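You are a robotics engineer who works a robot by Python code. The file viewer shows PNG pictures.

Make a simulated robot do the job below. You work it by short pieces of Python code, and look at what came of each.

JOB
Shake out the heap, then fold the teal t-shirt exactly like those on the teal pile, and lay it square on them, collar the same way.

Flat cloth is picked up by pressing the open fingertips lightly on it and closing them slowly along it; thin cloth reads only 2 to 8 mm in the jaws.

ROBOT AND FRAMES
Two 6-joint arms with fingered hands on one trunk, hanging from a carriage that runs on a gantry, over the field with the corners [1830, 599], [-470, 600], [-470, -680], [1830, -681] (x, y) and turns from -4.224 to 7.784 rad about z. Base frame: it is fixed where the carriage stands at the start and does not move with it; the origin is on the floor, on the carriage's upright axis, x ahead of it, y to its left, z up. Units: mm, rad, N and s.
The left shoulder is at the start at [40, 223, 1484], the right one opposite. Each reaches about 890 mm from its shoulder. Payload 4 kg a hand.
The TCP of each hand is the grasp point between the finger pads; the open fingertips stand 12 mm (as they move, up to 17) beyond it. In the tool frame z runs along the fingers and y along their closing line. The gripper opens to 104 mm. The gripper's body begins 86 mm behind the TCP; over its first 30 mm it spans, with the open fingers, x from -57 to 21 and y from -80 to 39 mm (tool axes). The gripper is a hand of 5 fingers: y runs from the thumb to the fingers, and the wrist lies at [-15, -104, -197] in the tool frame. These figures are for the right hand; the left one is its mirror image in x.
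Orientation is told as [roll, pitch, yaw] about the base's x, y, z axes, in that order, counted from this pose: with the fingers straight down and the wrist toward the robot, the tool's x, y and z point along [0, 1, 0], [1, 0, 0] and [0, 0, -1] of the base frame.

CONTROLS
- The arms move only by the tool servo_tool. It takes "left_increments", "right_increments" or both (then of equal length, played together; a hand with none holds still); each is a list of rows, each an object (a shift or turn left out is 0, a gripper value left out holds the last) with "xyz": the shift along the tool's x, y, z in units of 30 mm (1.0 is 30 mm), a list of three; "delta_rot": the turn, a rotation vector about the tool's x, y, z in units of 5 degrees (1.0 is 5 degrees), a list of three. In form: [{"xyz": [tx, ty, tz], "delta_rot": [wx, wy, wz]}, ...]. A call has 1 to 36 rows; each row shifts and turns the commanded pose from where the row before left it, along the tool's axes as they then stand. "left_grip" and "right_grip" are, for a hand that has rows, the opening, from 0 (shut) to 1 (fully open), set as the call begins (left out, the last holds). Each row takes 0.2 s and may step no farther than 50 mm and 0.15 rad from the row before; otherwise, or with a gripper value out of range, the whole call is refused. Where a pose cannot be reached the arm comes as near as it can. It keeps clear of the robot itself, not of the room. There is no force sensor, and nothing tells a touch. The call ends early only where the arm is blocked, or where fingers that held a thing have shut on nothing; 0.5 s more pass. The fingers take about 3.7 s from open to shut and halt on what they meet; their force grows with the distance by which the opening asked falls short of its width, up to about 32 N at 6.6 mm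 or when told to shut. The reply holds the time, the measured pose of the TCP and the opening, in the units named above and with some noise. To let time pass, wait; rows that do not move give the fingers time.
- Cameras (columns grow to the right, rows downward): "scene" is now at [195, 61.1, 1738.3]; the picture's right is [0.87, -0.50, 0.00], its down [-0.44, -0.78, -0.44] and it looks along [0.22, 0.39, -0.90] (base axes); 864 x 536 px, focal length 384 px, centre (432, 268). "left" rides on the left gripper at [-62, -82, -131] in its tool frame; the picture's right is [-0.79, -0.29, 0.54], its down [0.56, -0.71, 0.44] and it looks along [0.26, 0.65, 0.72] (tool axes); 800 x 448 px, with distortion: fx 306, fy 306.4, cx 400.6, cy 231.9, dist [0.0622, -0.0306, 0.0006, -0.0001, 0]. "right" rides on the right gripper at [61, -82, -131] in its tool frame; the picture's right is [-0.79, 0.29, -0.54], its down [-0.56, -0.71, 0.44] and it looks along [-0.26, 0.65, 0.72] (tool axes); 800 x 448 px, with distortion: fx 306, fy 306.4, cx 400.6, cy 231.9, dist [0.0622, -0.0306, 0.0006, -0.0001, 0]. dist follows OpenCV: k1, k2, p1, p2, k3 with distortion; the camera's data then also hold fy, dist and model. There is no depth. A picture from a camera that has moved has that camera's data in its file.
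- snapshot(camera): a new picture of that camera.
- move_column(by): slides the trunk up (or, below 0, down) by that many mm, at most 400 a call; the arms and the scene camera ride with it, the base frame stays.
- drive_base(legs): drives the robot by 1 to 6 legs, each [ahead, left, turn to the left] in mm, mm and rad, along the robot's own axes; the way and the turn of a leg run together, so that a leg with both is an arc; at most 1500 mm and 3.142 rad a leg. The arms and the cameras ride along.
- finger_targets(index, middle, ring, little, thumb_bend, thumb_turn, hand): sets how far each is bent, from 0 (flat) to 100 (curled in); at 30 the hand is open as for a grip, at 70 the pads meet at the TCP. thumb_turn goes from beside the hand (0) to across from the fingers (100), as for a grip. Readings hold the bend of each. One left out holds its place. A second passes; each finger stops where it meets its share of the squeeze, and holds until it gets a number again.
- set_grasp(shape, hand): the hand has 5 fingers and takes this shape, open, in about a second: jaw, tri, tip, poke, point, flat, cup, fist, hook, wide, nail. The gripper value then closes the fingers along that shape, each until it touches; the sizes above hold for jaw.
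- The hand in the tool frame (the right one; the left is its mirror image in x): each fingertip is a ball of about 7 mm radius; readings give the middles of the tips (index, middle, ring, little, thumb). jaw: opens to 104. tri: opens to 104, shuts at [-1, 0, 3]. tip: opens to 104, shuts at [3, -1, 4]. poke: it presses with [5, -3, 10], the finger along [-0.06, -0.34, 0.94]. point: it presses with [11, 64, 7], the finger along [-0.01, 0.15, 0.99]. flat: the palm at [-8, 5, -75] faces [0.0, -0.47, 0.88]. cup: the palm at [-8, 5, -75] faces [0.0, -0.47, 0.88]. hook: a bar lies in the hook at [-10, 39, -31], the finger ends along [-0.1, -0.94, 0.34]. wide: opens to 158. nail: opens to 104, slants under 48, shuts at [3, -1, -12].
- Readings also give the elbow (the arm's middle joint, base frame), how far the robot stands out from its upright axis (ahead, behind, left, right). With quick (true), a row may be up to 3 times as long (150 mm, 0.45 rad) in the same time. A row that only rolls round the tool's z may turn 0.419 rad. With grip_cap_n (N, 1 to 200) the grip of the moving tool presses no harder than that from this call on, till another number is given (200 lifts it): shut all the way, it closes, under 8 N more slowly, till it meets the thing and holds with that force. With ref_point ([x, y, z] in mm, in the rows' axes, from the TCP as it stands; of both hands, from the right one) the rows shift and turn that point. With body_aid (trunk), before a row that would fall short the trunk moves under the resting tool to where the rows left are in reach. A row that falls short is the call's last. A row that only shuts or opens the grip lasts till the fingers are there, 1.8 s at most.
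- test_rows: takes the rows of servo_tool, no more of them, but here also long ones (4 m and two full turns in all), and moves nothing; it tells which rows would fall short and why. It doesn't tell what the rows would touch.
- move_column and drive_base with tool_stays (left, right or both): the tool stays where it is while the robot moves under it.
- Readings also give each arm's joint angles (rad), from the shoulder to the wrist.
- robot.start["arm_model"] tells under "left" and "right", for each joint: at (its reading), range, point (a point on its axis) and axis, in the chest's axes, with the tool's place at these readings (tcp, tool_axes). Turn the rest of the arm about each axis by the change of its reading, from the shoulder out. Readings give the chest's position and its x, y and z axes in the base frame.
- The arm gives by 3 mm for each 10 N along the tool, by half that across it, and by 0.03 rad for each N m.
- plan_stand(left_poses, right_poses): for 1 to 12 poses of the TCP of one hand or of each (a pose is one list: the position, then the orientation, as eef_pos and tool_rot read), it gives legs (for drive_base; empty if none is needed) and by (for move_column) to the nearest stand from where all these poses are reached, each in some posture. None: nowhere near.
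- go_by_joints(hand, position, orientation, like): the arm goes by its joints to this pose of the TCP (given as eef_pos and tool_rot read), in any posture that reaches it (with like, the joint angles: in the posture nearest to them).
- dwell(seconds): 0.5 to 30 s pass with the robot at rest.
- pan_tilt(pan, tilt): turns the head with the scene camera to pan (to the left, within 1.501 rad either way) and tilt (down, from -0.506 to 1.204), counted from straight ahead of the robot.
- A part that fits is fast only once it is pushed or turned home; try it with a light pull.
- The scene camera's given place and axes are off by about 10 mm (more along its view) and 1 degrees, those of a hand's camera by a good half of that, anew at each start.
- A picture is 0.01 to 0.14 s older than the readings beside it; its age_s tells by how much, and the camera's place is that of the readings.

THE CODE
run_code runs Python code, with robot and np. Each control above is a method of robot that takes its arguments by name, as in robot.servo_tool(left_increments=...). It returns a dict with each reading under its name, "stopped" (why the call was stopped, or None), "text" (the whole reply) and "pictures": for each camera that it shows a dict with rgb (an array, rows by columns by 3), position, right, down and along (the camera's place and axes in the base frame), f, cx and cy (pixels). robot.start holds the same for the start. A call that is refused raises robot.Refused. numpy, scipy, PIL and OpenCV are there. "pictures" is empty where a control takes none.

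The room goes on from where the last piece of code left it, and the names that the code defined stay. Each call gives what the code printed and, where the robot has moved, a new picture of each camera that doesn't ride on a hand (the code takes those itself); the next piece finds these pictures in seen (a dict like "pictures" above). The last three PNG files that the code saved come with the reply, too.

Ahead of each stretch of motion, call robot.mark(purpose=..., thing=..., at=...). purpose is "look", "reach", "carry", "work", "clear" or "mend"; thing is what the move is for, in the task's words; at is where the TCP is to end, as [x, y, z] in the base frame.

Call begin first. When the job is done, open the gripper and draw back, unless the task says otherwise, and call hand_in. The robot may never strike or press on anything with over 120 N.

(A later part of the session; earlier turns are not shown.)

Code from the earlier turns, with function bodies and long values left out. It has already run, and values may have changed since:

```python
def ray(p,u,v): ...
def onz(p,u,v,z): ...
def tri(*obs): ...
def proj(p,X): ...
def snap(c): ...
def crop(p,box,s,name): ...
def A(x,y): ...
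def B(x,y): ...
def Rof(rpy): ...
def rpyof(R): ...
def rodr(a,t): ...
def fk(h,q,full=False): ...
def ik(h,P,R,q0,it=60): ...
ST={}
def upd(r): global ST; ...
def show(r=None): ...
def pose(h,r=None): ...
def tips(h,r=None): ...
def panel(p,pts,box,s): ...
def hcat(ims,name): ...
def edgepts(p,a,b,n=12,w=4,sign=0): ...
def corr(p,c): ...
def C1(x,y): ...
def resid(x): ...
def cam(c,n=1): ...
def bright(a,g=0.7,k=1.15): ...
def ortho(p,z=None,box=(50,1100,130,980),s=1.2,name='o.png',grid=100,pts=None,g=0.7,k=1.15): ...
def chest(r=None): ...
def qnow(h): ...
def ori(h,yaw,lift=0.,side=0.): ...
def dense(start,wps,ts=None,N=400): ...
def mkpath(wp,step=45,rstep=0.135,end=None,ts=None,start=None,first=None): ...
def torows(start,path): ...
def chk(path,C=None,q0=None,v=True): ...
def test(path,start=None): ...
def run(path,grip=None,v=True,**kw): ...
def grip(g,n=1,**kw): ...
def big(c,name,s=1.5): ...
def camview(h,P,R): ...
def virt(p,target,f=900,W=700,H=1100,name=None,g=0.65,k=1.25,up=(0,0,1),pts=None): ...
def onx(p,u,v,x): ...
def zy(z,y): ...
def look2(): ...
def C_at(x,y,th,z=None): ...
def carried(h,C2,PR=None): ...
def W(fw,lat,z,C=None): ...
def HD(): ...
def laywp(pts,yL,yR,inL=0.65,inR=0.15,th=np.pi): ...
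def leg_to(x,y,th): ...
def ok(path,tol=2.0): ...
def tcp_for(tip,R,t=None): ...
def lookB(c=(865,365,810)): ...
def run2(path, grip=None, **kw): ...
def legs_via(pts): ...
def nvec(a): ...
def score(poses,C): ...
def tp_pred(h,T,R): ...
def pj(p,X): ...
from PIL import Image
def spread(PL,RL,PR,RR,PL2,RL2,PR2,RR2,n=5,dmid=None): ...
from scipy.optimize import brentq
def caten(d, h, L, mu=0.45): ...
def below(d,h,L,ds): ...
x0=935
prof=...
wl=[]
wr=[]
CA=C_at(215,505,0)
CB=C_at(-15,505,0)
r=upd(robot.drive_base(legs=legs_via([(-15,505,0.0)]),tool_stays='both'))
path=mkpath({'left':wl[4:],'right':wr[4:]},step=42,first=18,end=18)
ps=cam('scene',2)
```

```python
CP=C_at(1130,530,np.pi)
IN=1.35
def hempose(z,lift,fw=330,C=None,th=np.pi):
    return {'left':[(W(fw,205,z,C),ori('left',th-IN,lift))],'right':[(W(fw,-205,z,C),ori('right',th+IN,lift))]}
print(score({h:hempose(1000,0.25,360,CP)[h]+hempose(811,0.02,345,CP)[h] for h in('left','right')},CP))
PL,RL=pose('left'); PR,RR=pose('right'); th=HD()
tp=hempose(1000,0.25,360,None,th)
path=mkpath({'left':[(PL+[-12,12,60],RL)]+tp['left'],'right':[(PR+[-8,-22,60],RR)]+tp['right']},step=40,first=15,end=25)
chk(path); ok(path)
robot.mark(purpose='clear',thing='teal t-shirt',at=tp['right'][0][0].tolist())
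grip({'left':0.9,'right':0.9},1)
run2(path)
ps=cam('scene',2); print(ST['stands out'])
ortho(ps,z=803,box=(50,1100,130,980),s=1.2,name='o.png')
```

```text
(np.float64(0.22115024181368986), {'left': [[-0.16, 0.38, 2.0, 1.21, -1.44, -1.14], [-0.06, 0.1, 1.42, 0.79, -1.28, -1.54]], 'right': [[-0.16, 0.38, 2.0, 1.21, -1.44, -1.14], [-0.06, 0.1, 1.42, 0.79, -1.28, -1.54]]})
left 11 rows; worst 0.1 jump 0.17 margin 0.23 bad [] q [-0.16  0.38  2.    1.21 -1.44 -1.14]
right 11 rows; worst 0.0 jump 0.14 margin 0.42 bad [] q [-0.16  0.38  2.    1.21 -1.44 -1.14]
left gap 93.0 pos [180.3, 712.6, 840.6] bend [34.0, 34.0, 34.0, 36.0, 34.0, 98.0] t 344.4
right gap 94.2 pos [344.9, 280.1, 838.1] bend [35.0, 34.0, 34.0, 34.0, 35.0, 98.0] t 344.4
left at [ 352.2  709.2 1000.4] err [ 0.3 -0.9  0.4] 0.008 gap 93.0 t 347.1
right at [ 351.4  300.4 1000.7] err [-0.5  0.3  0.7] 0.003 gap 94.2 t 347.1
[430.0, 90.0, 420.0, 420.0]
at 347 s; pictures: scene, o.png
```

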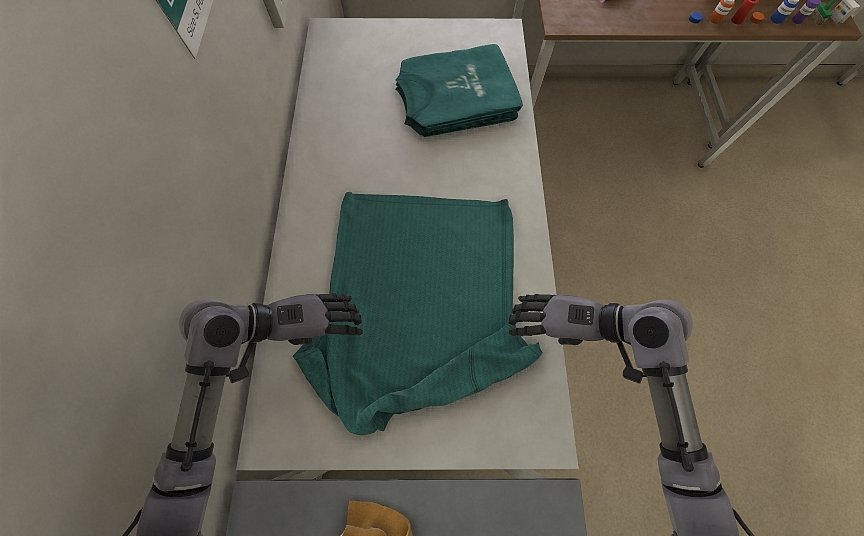

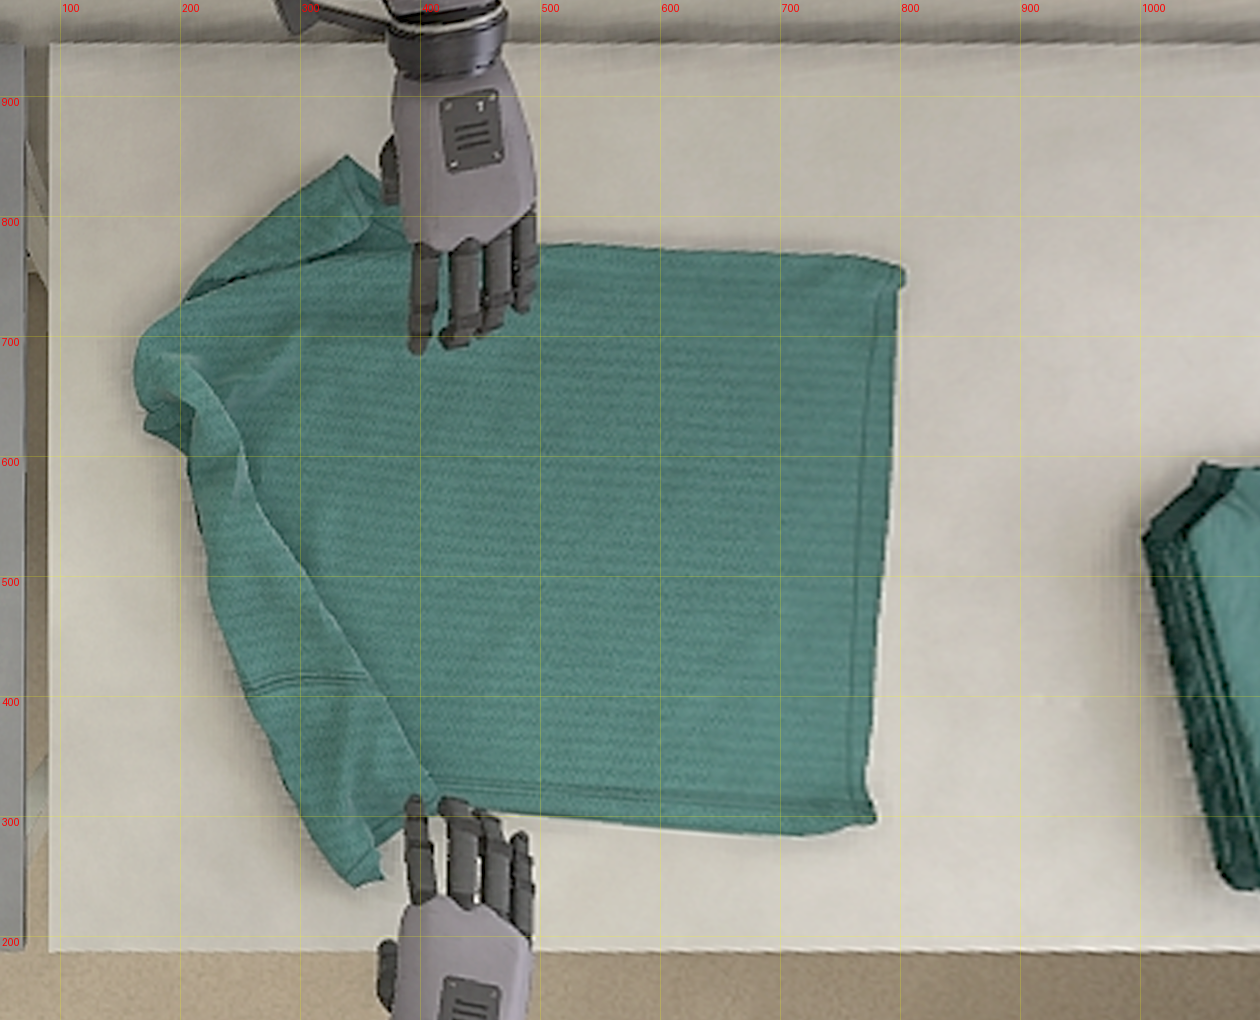

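```python
robot.mark(purpose='reach',thing='teal t-shirt',at=[770,700,1000])
r=upd(robot.drive_base(legs=legs_via([(480,300,-np.pi/2),(1130,490,-np.pi)]))); show(); print(r.get('stopped'),ST['stands out'])
ps=cam('scene',3); pl=cam('left',2); pr=cam('right',2)
ortho(ps,z=803,box=(600,950,220,830),s=1.8,name='o.png',grid=50)
```

```text
time_s 355.1; left_eef_pos [795.4, 278.2, 999.8]; left_tool_rot [0.004, -0.251, 1.82]; left_finger_gap 93.0; right_eef_pos [782.9, 687.4, 1000.3]; right_tool_rot [-0.003, -0.25, -1.763]; right_finger_gap 94.2; robot x, y, heading [1150.4, 494.0, -3.109]; chest position [1149.2, 494.3, 1483.4]; trunk travel left (down, up) [-656.0, 144.0]; 
None [430.0, 90.0, 420.0, 420.0]
at 355 s; pictures: scene, o.png
```

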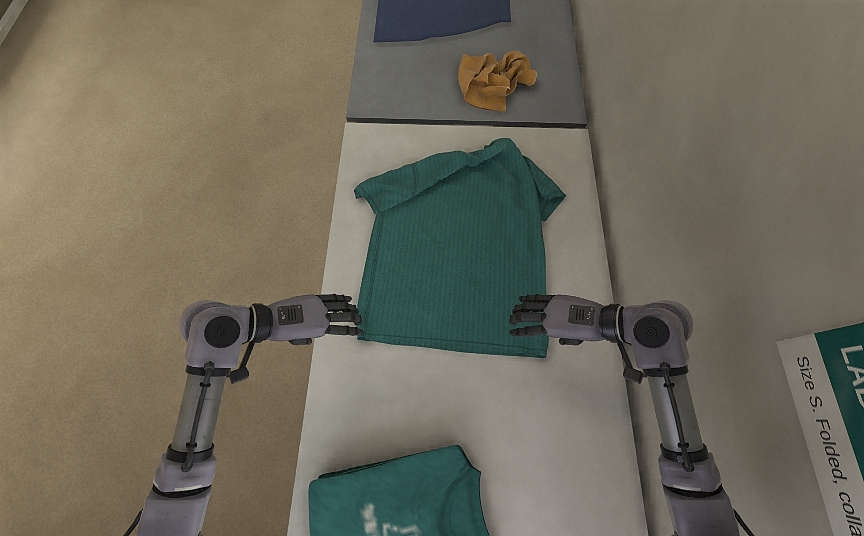

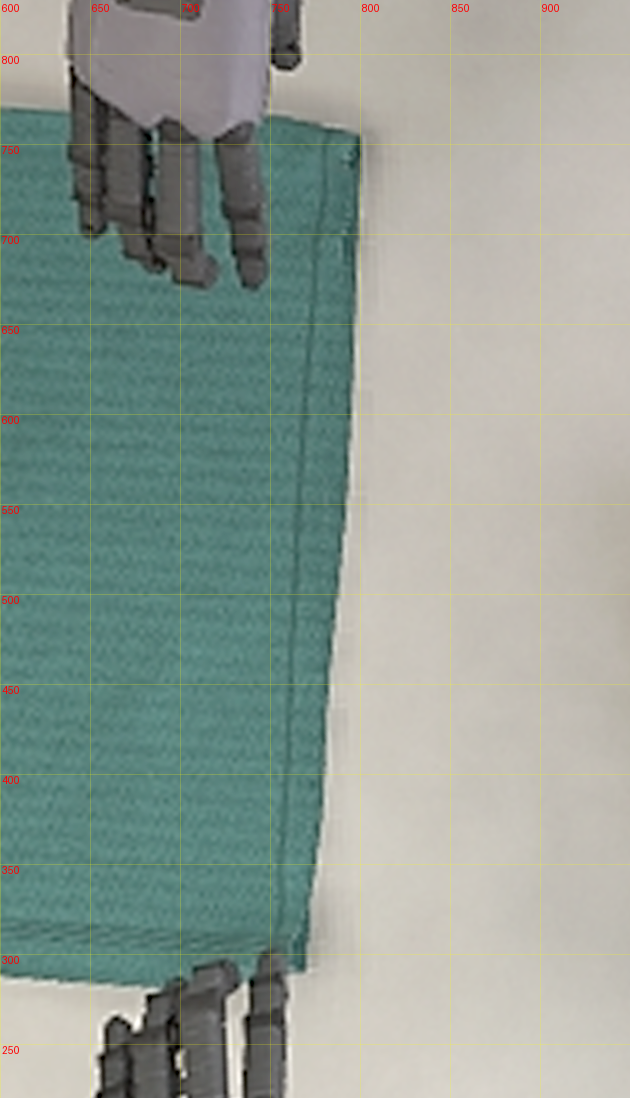

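```python
def oim(p,z,box,s,grid=50,pts=None):
    ortho(p,z=z,box=box,s=s,name='_t.png',grid=grid,pts=pts); return Image.open('_t.png').copy()
a=oim(pl,803,(680,860,230,450),3.5); b=oim(pr,803,(700,880,600,820),3.5)
hcat([a,b],'hh.png')
import os; os.remove('_t.png')
```

```text
at 355 s; pictures: hh.png
```

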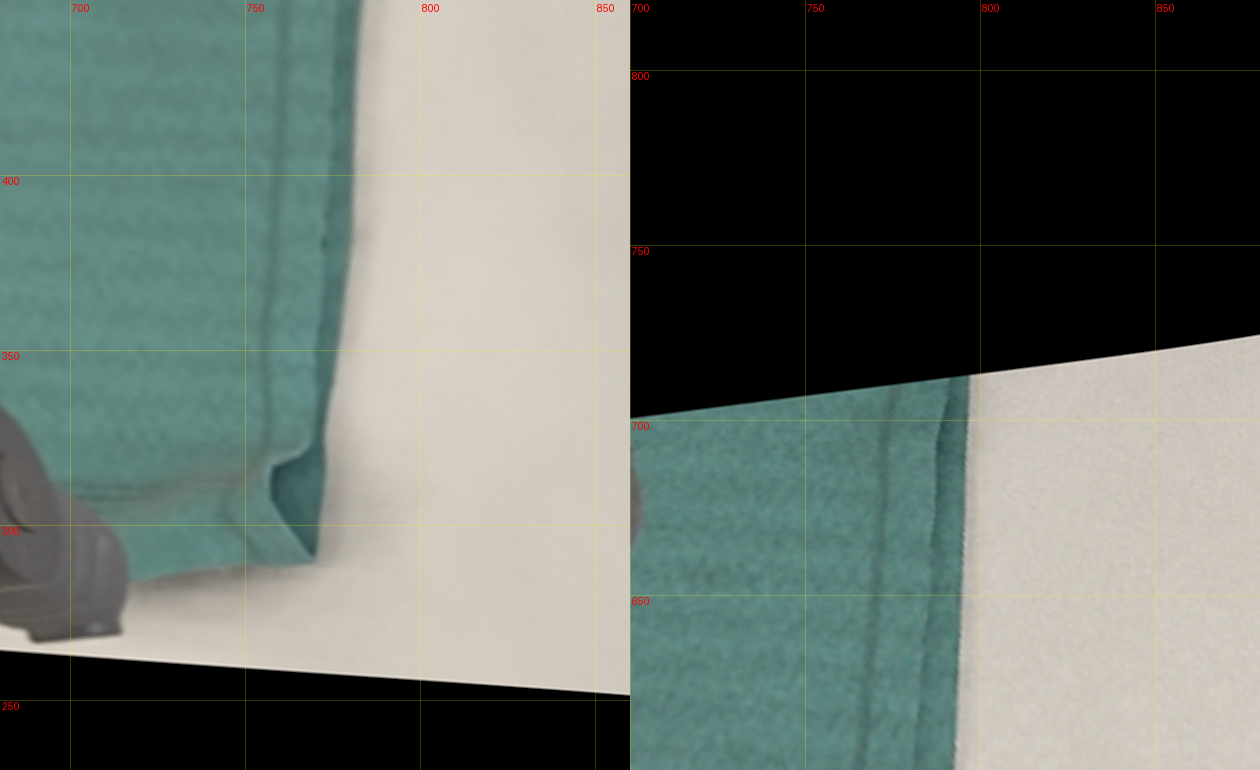

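```python
ax=np.pi-0.047
GL=np.array([754,325,811.]); GR=np.array([773.5,723,811.])
RLp=ori('left',ax-1.5,0.02); RRp=ori('right',ax+1.5,0.02)
path=mkpath({'left':[(GL+[0,0,45],RLp),(GL,RLp)],'right':[(GR+[0,0,45],RRp),(GR,RRp)]},step=30,first=20,end=6)
chk(path); ok(path)
robot.mark(purpose='reach',thing='teal t-shirt',at=GR.tolist())
run(path,grip={'left':0.42,'right':0.42})
print(tips('left'),tips('right'),ST['stands out'])
pl=cam('left',1); pr=cam('right',1)
a=virt(pl,GL,f=700,W=700,H=600,g=0.7); b=virt(pr,GR,f=700,W=700,H=600,g=0.7); hcat([a['im'],b['im']],'hh.png')
```

```text
left 9 rows; worst 0.0 jump 0.14 margin 0.38 bad [] q [ 0.19 -0.01  1.13  0.67 -1.37 -1.73]
right 9 rows; worst 0.2 jump 0.11 margin 0.54 bad [] q [ 0.05  0.17  1.28  0.86 -1.32 -1.64]
left at [753.2 324.6 813.7] err [-0.8 -0.4  2.7] 0.005 gap 42.8 t 357.4
right at [772.8 722.1 813.1] err [-0.7 -0.9  2.1] 0.004 gap 41.9 t 357.4
[[760.263 354.021 810.628]
 [743.085 352.842 810.445]
 [724.748 353.787 813.296]
 [703.403 353.297 826.012]
 [754.539 296.159 811.319]] [[777.268 692.926 809.368]
 [759.612 695.184 810.2  ]
 [741.138 697.283 813.838]
 [720.327 698.185 825.807]
 [776.303 746.317 810.482]] [470.0, 90.0, 320.0, 400.0]
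at 358 s; pictures: scene, hh.png
```

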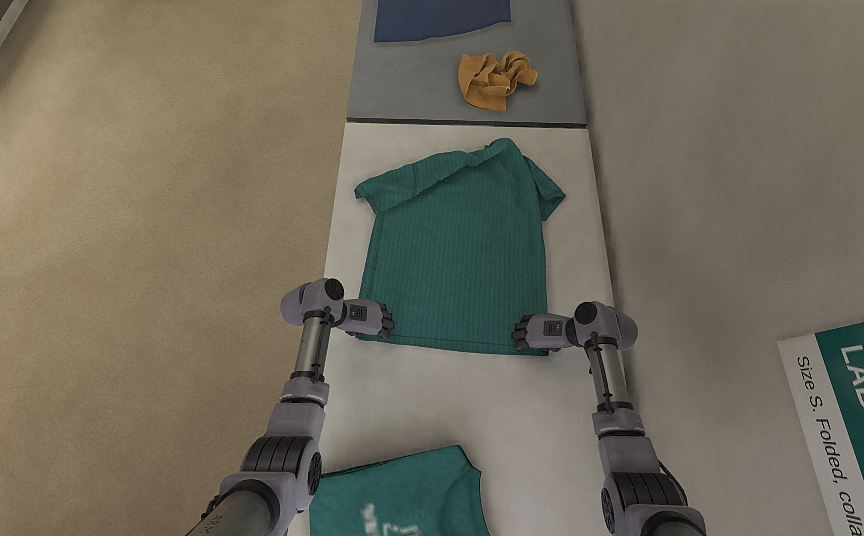

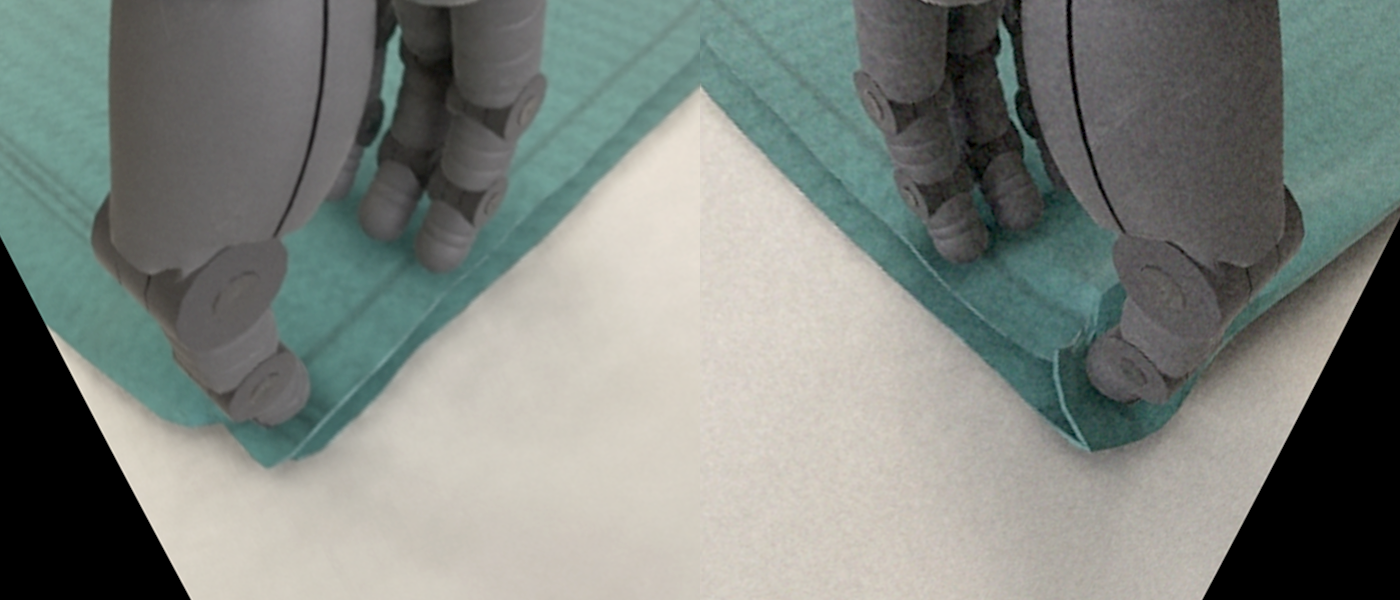

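```python
def slide_close(hs,dist,n=8,g=0.0,extra=2):
    a={}
    for h in hs:
        d=dist[h] if isinstance(dist,dict) else dist
        P,R=pose(h); v=R[:,1].copy(); v[2]=0; v/=np.linalg.norm(v)
        row=(R.T@v*d/n/30).tolist()
        a[h+'_increments']=[{'xyz':row}]*n+[{'xyz':[0,0,0]}]*extra; a[h+'_grip']=g
    r=upd(robot.servo_tool(**a))
    for h in hs: print(h,'gap',r[h+'_finger_gap'],'pos',r[h+'_eef_pos'],'bend',r[h+'_bend'],'t',r['time_s'],r.get('stopped'))
robot.mark(purpose='reach',thing='teal t-shirt',at=(GR+[0,-21,0]).tolist())
slide_close(['left','right'],21)
pl=cam('left',1); pr=cam('right',1)
a=virt(pl,pose('left')[0],f=700,W=700,H=600,g=0.7); b=virt(pr,pose('right')[0],f=700,W=700,H=600,g=0.7); hcat([a['im'],b['im']],'hh.png')
```

```text
left gap 0.0 pos [752.0, 344.8, 813.7] bend [70.0, 71.0, 72.0, 72.0, 68.0, 100.0] t 360.2 None
right gap 0.0 pos [769.8, 702.3, 814.0] bend [70.0, 71.0, 72.0, 72.0, 68.0, 100.0] t 360.2 None
at 361 s; pictures: scene, hh.png
```

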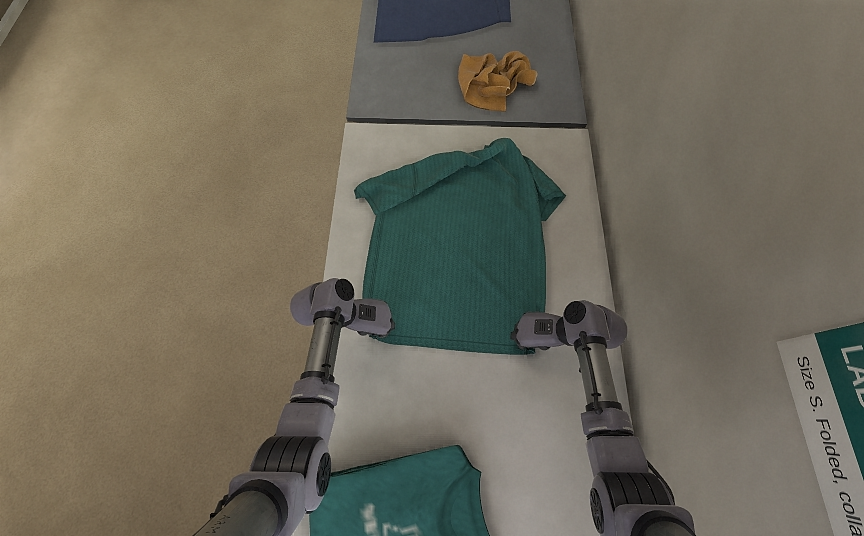

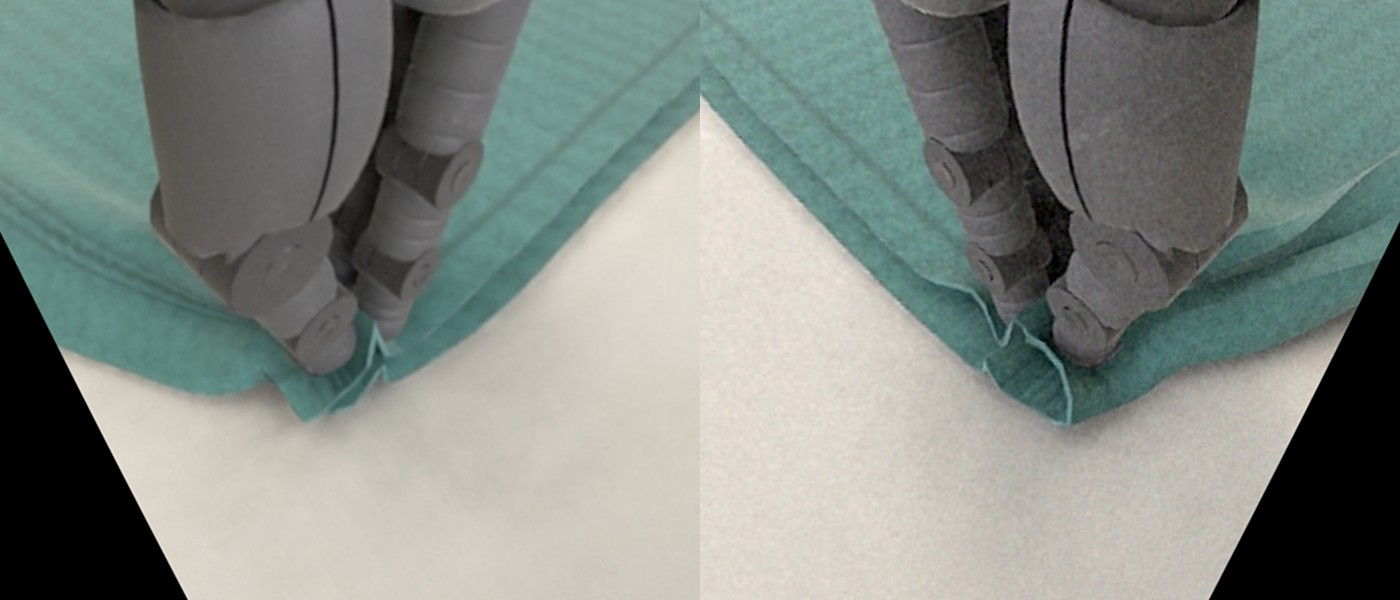

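```python
def pair(x,y,z,half,inn,lift,th=np.pi,innR=None):
    c=np.array([x,y,z],float); l=np.array([-np.sin(th),np.cos(th),0])
    return (c+l*half,ori('left',th-inn,lift)),(c-l*half,ori('right',th+(inn if innR is None else innR),lift))
def pairs(lst,**k):
    o={'left':[],'right':[]}
    for a in lst:
        L,R=pair(*a,**k); o['left'].append(L); o['right'].append(R)
    return o
wp1=pairs([(755,525,860,177,1.45,0.08,ax),(720,532,970,176,1.25,0.25,ax+0.02)])
wp2=pairs([(650,540,1130,175,1.0,0.5),(555,545,1330,175,0.75,0.8),(460,545,1500,175,0.6,1.0),(440,545,1580,175,0.55,1.05)])
path=mkpath(wp1,step=30,first=8,end=25)
q=chk(path); ok(path)
p2=mkpath(wp2,step=45,start={h:wp1[h][-1] for h in wp1}); chk(p2,q0=q)
robot.mark(purpose='work',thing='teal t-shirt',at=wp2['right'][-1][0].tolist())
run2(path)
pl=cam('left',1); pr=cam('right',1)
a=virt(pl,pose('left')[0],f=500,W=700,H=600,g=0.7); b=virt(pr,pose('right')[0],f=500,W=700,H=600,g=0.7); hcat([a['im'],b['im']],'hh.png')
```

```text
left 7 rows; worst 0.0 jump 0.12 margin 0.35 bad [] q [ 0.07  0.03  1.72  0.88 -1.51 -1.23]
right 7 rows; worst 0.0 jump 0.1 margin 0.54 bad [] q [-0.04  0.35  1.79  1.17 -1.33 -1.15]
left 16 rows; worst 0.0 jump 0.11 margin 0.29 bad [] q [ 1.03 -0.11  1.7   0.55 -1.12 -0.26]
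right 16 rows; worst 0.0 jump 0.1 margin 0.44 bad [] q [ 0.99  0.3   1.74  0.87 -1.06 -0.18]
left at [717.1 356.6 967.5] err [ 1.9  0.5 -2.5] 0.006 gap 0.0 t 363.9
right at [724.9 708.7 967.2] err [ 0.1  0.8 -2.8] 0.009 gap 0.0 t 363.9
at 364 s; pictures: scene, hh.png
```

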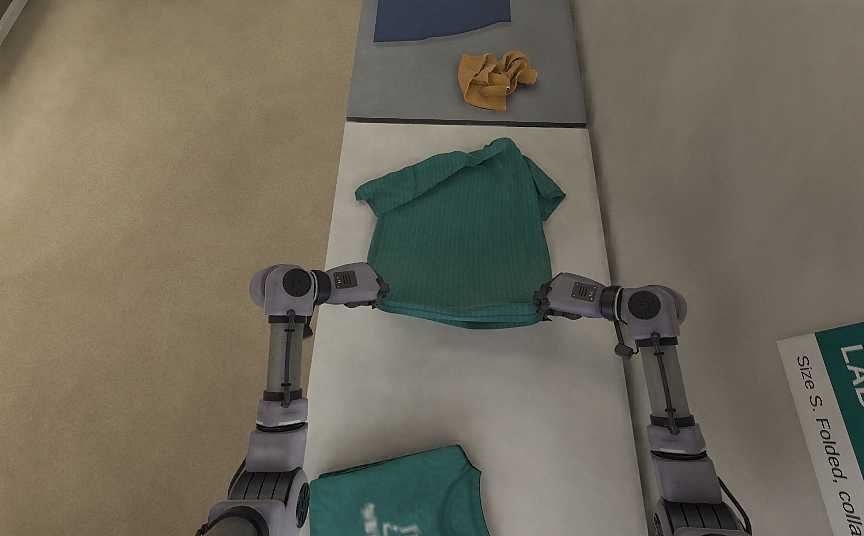

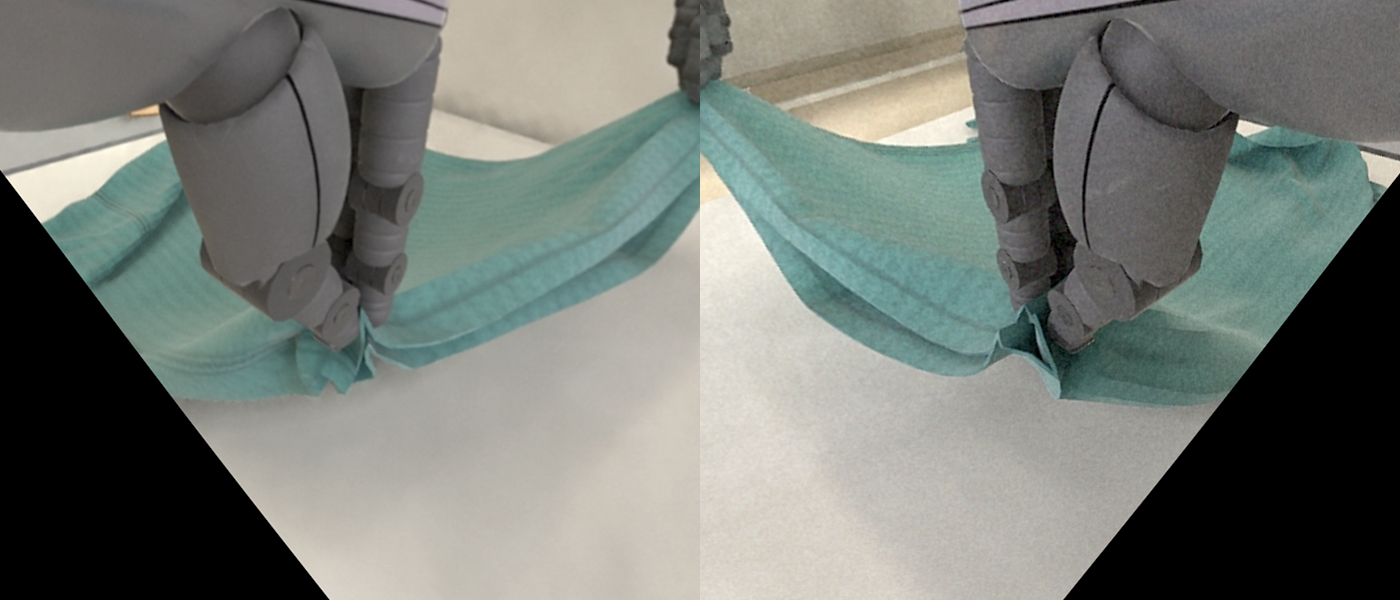

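```python
wp2=pairs([(650,538,1130,177,1.0,0.5),(555,540,1330,177,0.8,0.8),(460,540,1500,177,0.65,1.0),(440,540,1590,177,0.6,1.05)])
path=mkpath(wp2,step=42,first=20,end=20); chk(path); ok(path)
run(path); print(ST['stands out'])
upd(robot.pan_tilt(pan=0,tilt=0.95))
ps=big('scene','s.png',1.6)
```

```text
left 18 rows; worst 0.0 jump 0.1 margin 0.35 bad [] q [ 1.06 -0.05  1.67  0.66 -1.13 -0.27]
right 18 rows; worst 0.0 jump 0.1 margin 0.46 bad [] q [ 1.03  0.32  1.7   0.94 -1.07 -0.21]
STOPPED stopped in row 7 (right hand): the arm was blocked; the commanded pose is now the measured one
time_s: 366.6
left_eef_pos: [647.0, 361.5, 1138.3]
left_tool_rot: [0.003, -0.506, 2.149]
left_finger_gap: 0.0
left_shape: jaw
left_bend: [70.0, 71.0, 72.0, 72.0, 70.0, 100.0]
left_fingertips: [[-6.5, 2.5, 4.1], [9.8, 2.2, 4.6], [25.6, -1.8, 1.3], [43.3, 0.7, -13.1], [1.2, -8.4, 2.7]]
left_joint angles: [0.152, 0.091, 0.0, 2.026, 0.986, -1.377, -0.768]
left_elbow: [1036.0, 235.0, 1149.0]
right_eef_
left at [ 647.   361.5 1138.3] err [ 207.    -1.5 -451.7] 0.667 gap 0.0 t 366.6
right at [ 651.4  697.5 1131.9] err [ 211.4  -19.5 -458.1] 0.673 gap 0.0 t 366.6
[550.0, 90.0, 330.0, 470.0]
at 368 s; pictures: scene, s.png
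```

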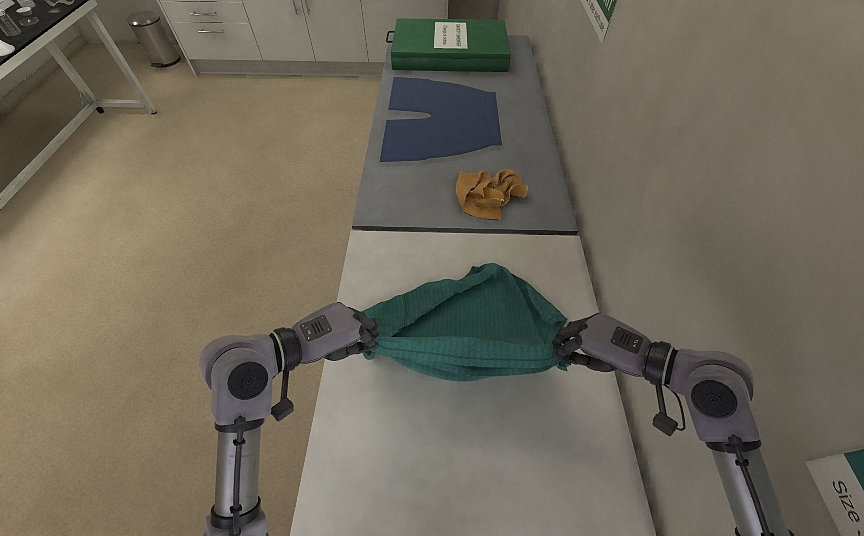

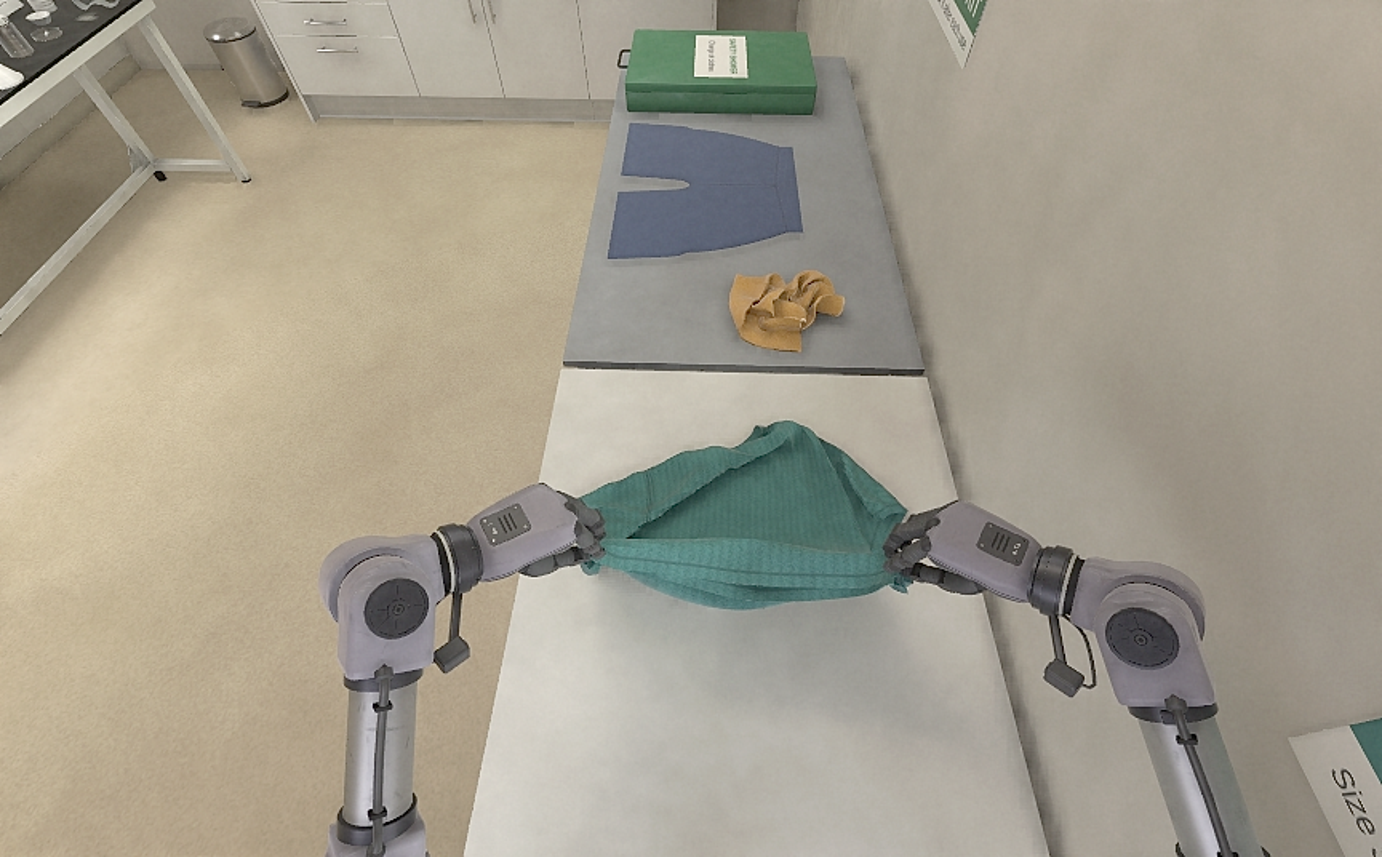

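```python
def wallchk(path,C=None,q0=None,v=True):
    cp,cR=C or chest(); worst=0; out={}
    for h,pp in path.items():
        q=(q0 or {}).get(h,qnow(h)); e_=[];w_=[];q1=[]
        for p,r in pp:
            q,e=ik(h,cR.T@(p-cp),cR.T@r,q); P,RR_,pts,axs=fk(h,q,True)
            e_.append((cp+cR@pts[2])[1]); w_.append((cp+cR@pts[4])[1]); q1.append(q[1])
        out[h]=(np.round(e_),np.round(w_))
        if v: print(h,'elbow y max',round(max(e_)),'wrist y max',round(max(w_)),'tcp y max',round(max(p[1] for p,r in pp)),'q1 min',round(min(q1),2))
        worst=max(worst,max(e_)+75,max(w_)+65)
    return worst,out
P,RR_,pts,axs=fk('right',qnow('right'),True); cp,cR=chest(); print([ (cp+cR@p).round().tolist() for p in pts])
wp2={'left':[],'right':[]}
for x,y,z,iL,iR,lf in [(635,525,1170,1.0,0.7,0.53),(555,530,1330,0.85,0.45,0.8),(460,535,1500,0.7,0.4,1.0),(440,535,1590,0.65,0.4,1.05)]:
    L,R=pair(x,y,z,177,iL,lf,np.pi,iR); wp2['left'].append(L); wp2['right'].append(R)
path=mkpath(wp2,step=42,first=15,end=20); chk(path); w,o=wallchk(path); print(o['right']); ok(path)
```

```text
[[1105.0, 644.0, 1483.0], [1103.0, 715.0, 1483.0], [1054.0, 886.0, 1187.0], [952.0, 875.0, 1206.0], [739.0, 863.0, 1254.0], [712.0, 820.0, 1232.0]]
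left 15 rows; worst 0.0 jump 0.08 margin 0.39 bad [] q [ 1.07 -0.01  1.65  0.75 -1.13 -0.29]
right 15 rows; worst 0.1 jump 0.19 margin 0.28 bad [] q [ 1.    0.18  1.79  0.57 -1.1  -0.1 ]
left elbow y max 262 wrist y max 211 tcp y max 358 q1 min -0.01
right elbow y max 885 wrist y max 858 tcp y max 712 q1 min 0.18
(array([885., 877., 859., 855., 847., 835., 819., 808., 801., 793., 786., 778., 773., 769., 767.]), array([858., 849., 836., 832., 828., 823., 817., 814., 814., 814., 814., 813., 813., 813., 813.]))
at 368 s; pictures: scene
```

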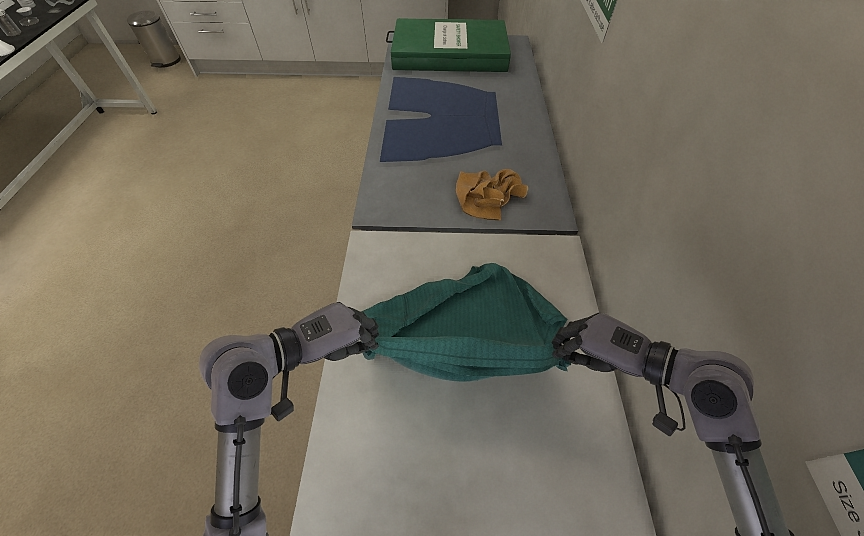

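```python
wp2={'left':[],'right':[]}
for x,y,z,iL,iR,lf in [(632,515,1160,1.0,0.72,0.52),(555,525,1330,0.85,0.45,0.8),(460,535,1500,0.7,0.4,1.0),(440,535,1590,0.65,0.4,1.05)]:
    L,R=pair(x,y,z,177,iL,lf,np.pi,iR); wp2['left'].append(L); wp2['right'].append(R)
path=mkpath(wp2,step=42,first=15,end=20); chk(path); w,o=wallchk(path); print(o['right'][0]); ok(path)
robot.mark(purpose='work',thing='teal t-shirt',at=wp2['right'][-1][0].tolist())
run(path); print(ST['stands out'],ST['right_elbow'])
ps=big('scene','s.png',1.6)
```

```text
left 15 rows; worst 0.0 jump 0.08 margin 0.39 bad [] q [ 1.07 -0.01  1.65  0.75 -1.13 -0.29]
right 15 rows; worst 0.1 jump 0.17 margin 0.29 bad [] q [ 1.    0.18  1.79  0.57 -1.1  -0.1 ]
left elbow y max 262 wrist y max 211 tcp y max 358 q1 min -0.01
right elbow y max 879 wrist y max 856 tcp y max 712 q1 min 0.18
[879. 861. 839. 835. 829. 821. 810. 800. 796. 791. 785. 778. 773. 769. 767.]
left at [ 440.2  357.2 1589.5] err [ 0.2 -0.8 -0.5] 0.004 gap 0.0 t 371.4
right at [ 440.   711.2 1589.9] err [ 0.  -0.8 -0.1] 0.003 gap 0.0 t 371.4
[740.0, 90.0, 320.0, 380.0] [801.0, 765.0, 1325.0]
at 372 s; pictures: scene, s.png
```

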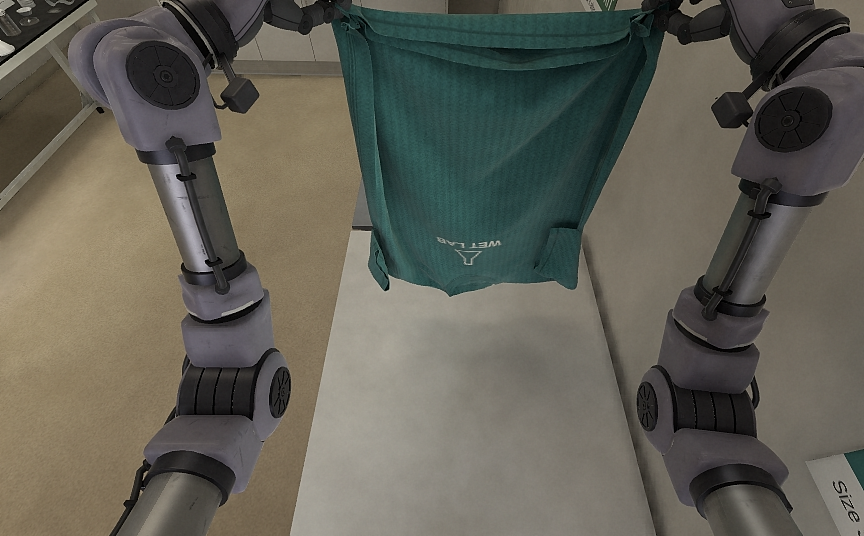

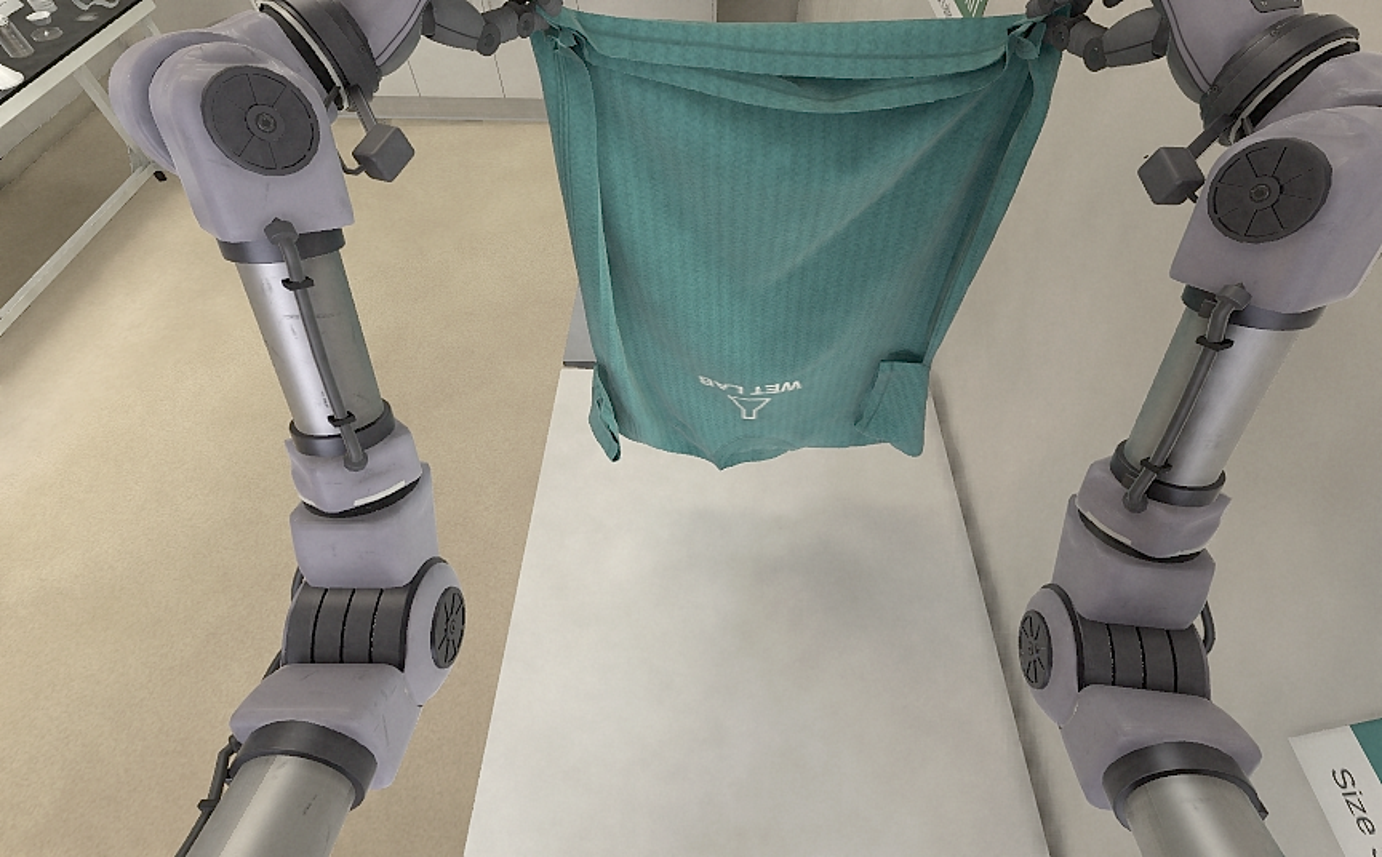

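```python
PL,RL=pose('left'); PR,RR=pose('right'); f=np.array([-1.,0,0])
seq=[(-45,10),(60,-20),(5,25),(-60,0),(60,-25),(5,25),(-60,0),(50,-15),(20,0),(0,0)]
path={'left':[(PL+f*a+[0,0,b],RL) for a,b in seq],'right':[(PR+f*a+[0,0,b],RR) for a,b in seq]}
chk(path); wallchk(path); ok(path)
robot.mark(purpose='work',thing='teal t-shirt',at=path['right'][-1][0].tolist())
run(path,quick=True)
upd(robot.dwell(seconds=1.5))
ps=cam('scene',3)
T=np.array([440,535,1100.])
v2=virt(ps,T,f=1700,W=1400,H=900,name='vv.png')
```

```text
left 10 rows; worst 0.1 jump 0.54 margin 0.39 bad [] q [ 1.07 -0.01  1.65  0.76 -1.13 -0.29]
right 10 rows; worst 0.2 jump 0.48 margin 0.49 bad [] q [ 1.    0.18  1.79  0.56 -1.1  -0.1 ]
left elbow y max 262 wrist y max 210 tcp y max 357 q1 min -0.01
right elbow y max 780 wrist y max 811 tcp y max 711 q1 min 0.15
left at [ 439.9  357.2 1589.8] err [-0.3  0.   0.3] 0.006 gap 0.0 t 376.6
right at [ 440.   711.8 1588.9] err [ 0.   0.6 -1. ] 0.004 gap 0.0 t 376.6
at 379 s; pictures: scene, vv.png
```

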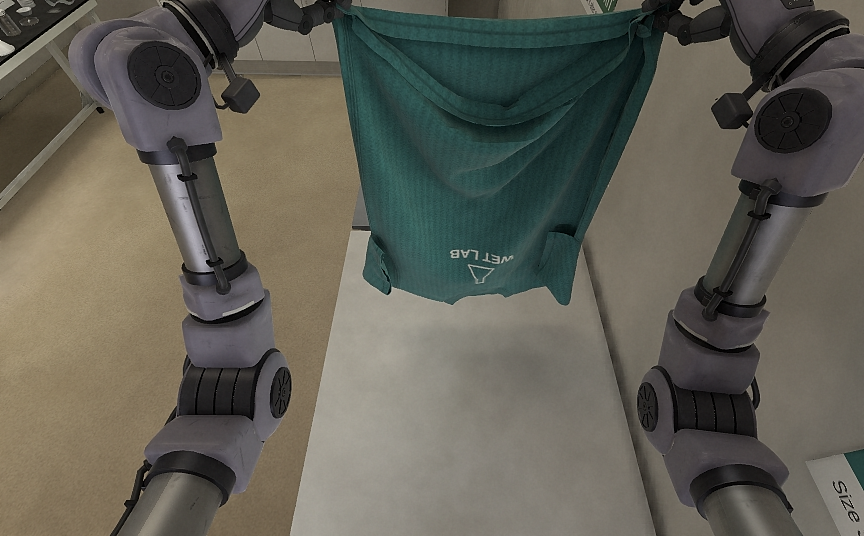

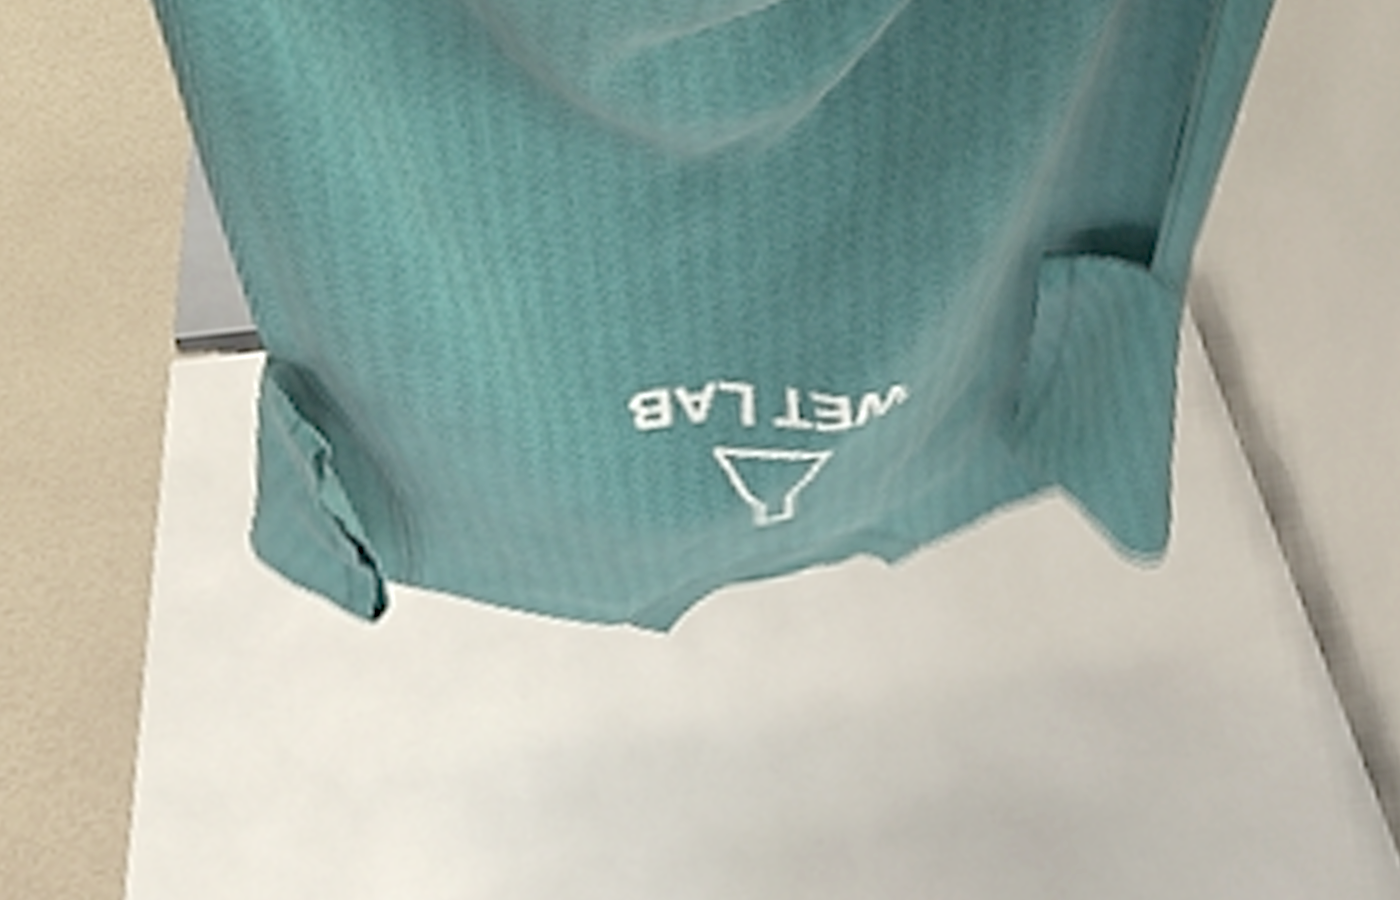

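```python
YC=545
prof=[(135,1525,0.65,0.4,1.05),(175,1452,0.65,0.4,1.0),(250,1380,0.65,0.4,0.95),(340,1310,0.68,0.4,0.88),(470,1195,0.8,0.55,0.7),(610,1075,1.0,0.8,0.5),(740,965,1.2,1.1,0.35),(835,885,1.38,1.35,0.28),(880,842,1.45,1.45,0.25)]
wl=[];wr=[]
for x,z,iL,iR,lf in prof:
    L,R=pair(x,YC,z,177,iL,lf,np.pi,iR); wl.append(L); wr.append(R)
for yb in (510,530,545):
  for xb in (1090,1130):
    CA=C_at(865,yb,np.pi); CB=C_at(xb,yb,np.pi)
    A={'left':wl[:4],'right':wr[:4]}; B={'left':wl[3:],'right':wr[3:]}
    print(yb,xb,round(score(A,CA)[0],3),round(score(B,CB)[0],3),wallchk(A,CA,v=False)[1]['right'],wallchk(B,CB,v=False)[1]['right'])
```

```text
510 1090 0.037 0.194 (array([769., 776., 790., 811.]), array([823., 822., 822., 821.])) (array([766., 808., 862., 875., 856., 839.]), array([821., 843., 866., 877., 876., 873.]))
510 1130 0.037 0.192 (array([769., 776., 790., 811.]), array([823., 822., 822., 821.])) (array([763., 798., 845., 860., 846., 832.]), array([821., 843., 866., 877., 876., 873.]))
530 1090 0.032 0.163 (array([768., 770., 776., 783.]), array([823., 822., 822., 821.])) (array([768., 804., 855., 870., 855., 840.]), array([821., 843., 866., 877., 876., 873.]))
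530 1130 0.032 0.162 (array([768., 770., 776., 783.]), array([823., 822., 822., 821.])) (array([767., 797., 841., 857., 846., 834.]), array([821., 843., 866., 877., 876., 873.]))
545 1090 0.03 0.122 (array([767., 767., 765., 761.]), array([823., 822., 822., 821.])) (array([769., 800., 848., 865., 853., 840.]), array([821., 843., 866., 877., 876., 873.]))
545 1130 0.03 0.127 (array([767., 767., 765., 761.]), array([823., 822., 822., 821.])) (array([770., 796., 838., 855., 846., 835.]), array([821., 843., 866., 877., 876., 873.]))
at 379 s; pictures: none, as the robot has not moved
```

```python
YC=533
prof=[(135,1525,0.65,0.4,1.05),(175,1452,0.65,0.4,1.0),(250,1380,0.65,0.4,0.95),(340,1310,0.68,0.4,0.88),(470,1195,0.75,0.45,0.7),(610,1075,0.9,0.6,0.5),(740,965,1.15,0.9,0.33),(835,885,1.35,1.25,0.25),(880,842,1.45,1.42,0.22)]
wl=[];wr=[]
for x,z,iL,iR,lf in prof:
    L,R=pair(x,YC,z,177,iL,lf,np.pi,iR); wl.append(L); wr.append(R)
CA=C_at(865,520,np.pi); CB=C_at(1110,520,np.pi)
A={'left':wl[:4],'right':wr[:4]}; B={'left':wl[3:],'right':wr[3:]}
print(round(score(A,CA)[0],3),round(score(B,CB)[0],3),wallchk(A,CA,v=False)[1]['right'],wallchk(B,CB,v=False)[1]['right'])
def safe(path):
    chk(path); w,o=wallchk(path); ok(path)
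    if w>935: raise RuntimeError('near wall %.0f'%w)
robot.mark(purpose='carry',thing='teal t-shirt',at=[155,710,1590])
r=upd(robot.drive_base(legs=legs_via([(860,515,np.pi)]))); show(); print(ST['stands out'])
upd(robot.dwell(seconds=0.8))
path=mkpath(A,step=34,first=15,end=22); safe(path)
robot.mark(purpose='carry',thing='teal t-shirt',at=wr[3][0].tolist())
run(path); print(ST['stands out'])
ps=big('scene','s.png',1.6)
```

```text
0.032 0.157 (array([756., 758., 762., 768.]), array([811., 810., 810., 809.])) (array([756., 764., 794., 828., 832., 820.]), array([809., 814., 828., 847., 857., 856.]))
time_s 380.9; left_eef_pos [145.7, 401.0, 1589.7]; left_tool_rot [-0.005, -1.051, 2.468]; left_finger_gap 0.0; right_eef_pos [156.8, 755.6, 1589.7]; right_tool_rot [0.002, -1.052, -2.777]; right_finger_gap 0.0; robot x, y, heading [864.8, 517.2, -3.138]; chest position [860.2, 515.3, 1483.4]; trunk travel left (down, up) [-656.0, 144.0]; 
[740.0, 90.0, 320.0, 380.0]
left 13 rows; worst 0.0 jump 0.09 margin 0.15 bad [] q [ 0.11  0.27  2.36  0.89 -0.97 -0.3 ]
right 13 rows; worst 0.0 jump 0.09 margin 0.08 bad [] q [ 0.05  0.11  2.43  0.5  -0.97 -0.2 ]
left elbow y max 284 wrist y max 239 tcp y max 389 q1 min 0.02
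right elbow y max 786 wrist y max 839 tcp y max 744 q1 min 0.05
left at [ 339.8  356.2 1310.2] err [-0.2  0.2  0.2] 0.004 gap 0.0 t 385.6
right at [ 340.5  709.9 1310.8] err [ 0.5 -0.1  0.8] 0.007 gap 0.0 t 385.6
[550.0, 90.0, 370.0, 340.0]
at 386 s; pictures: scene, s.png
```

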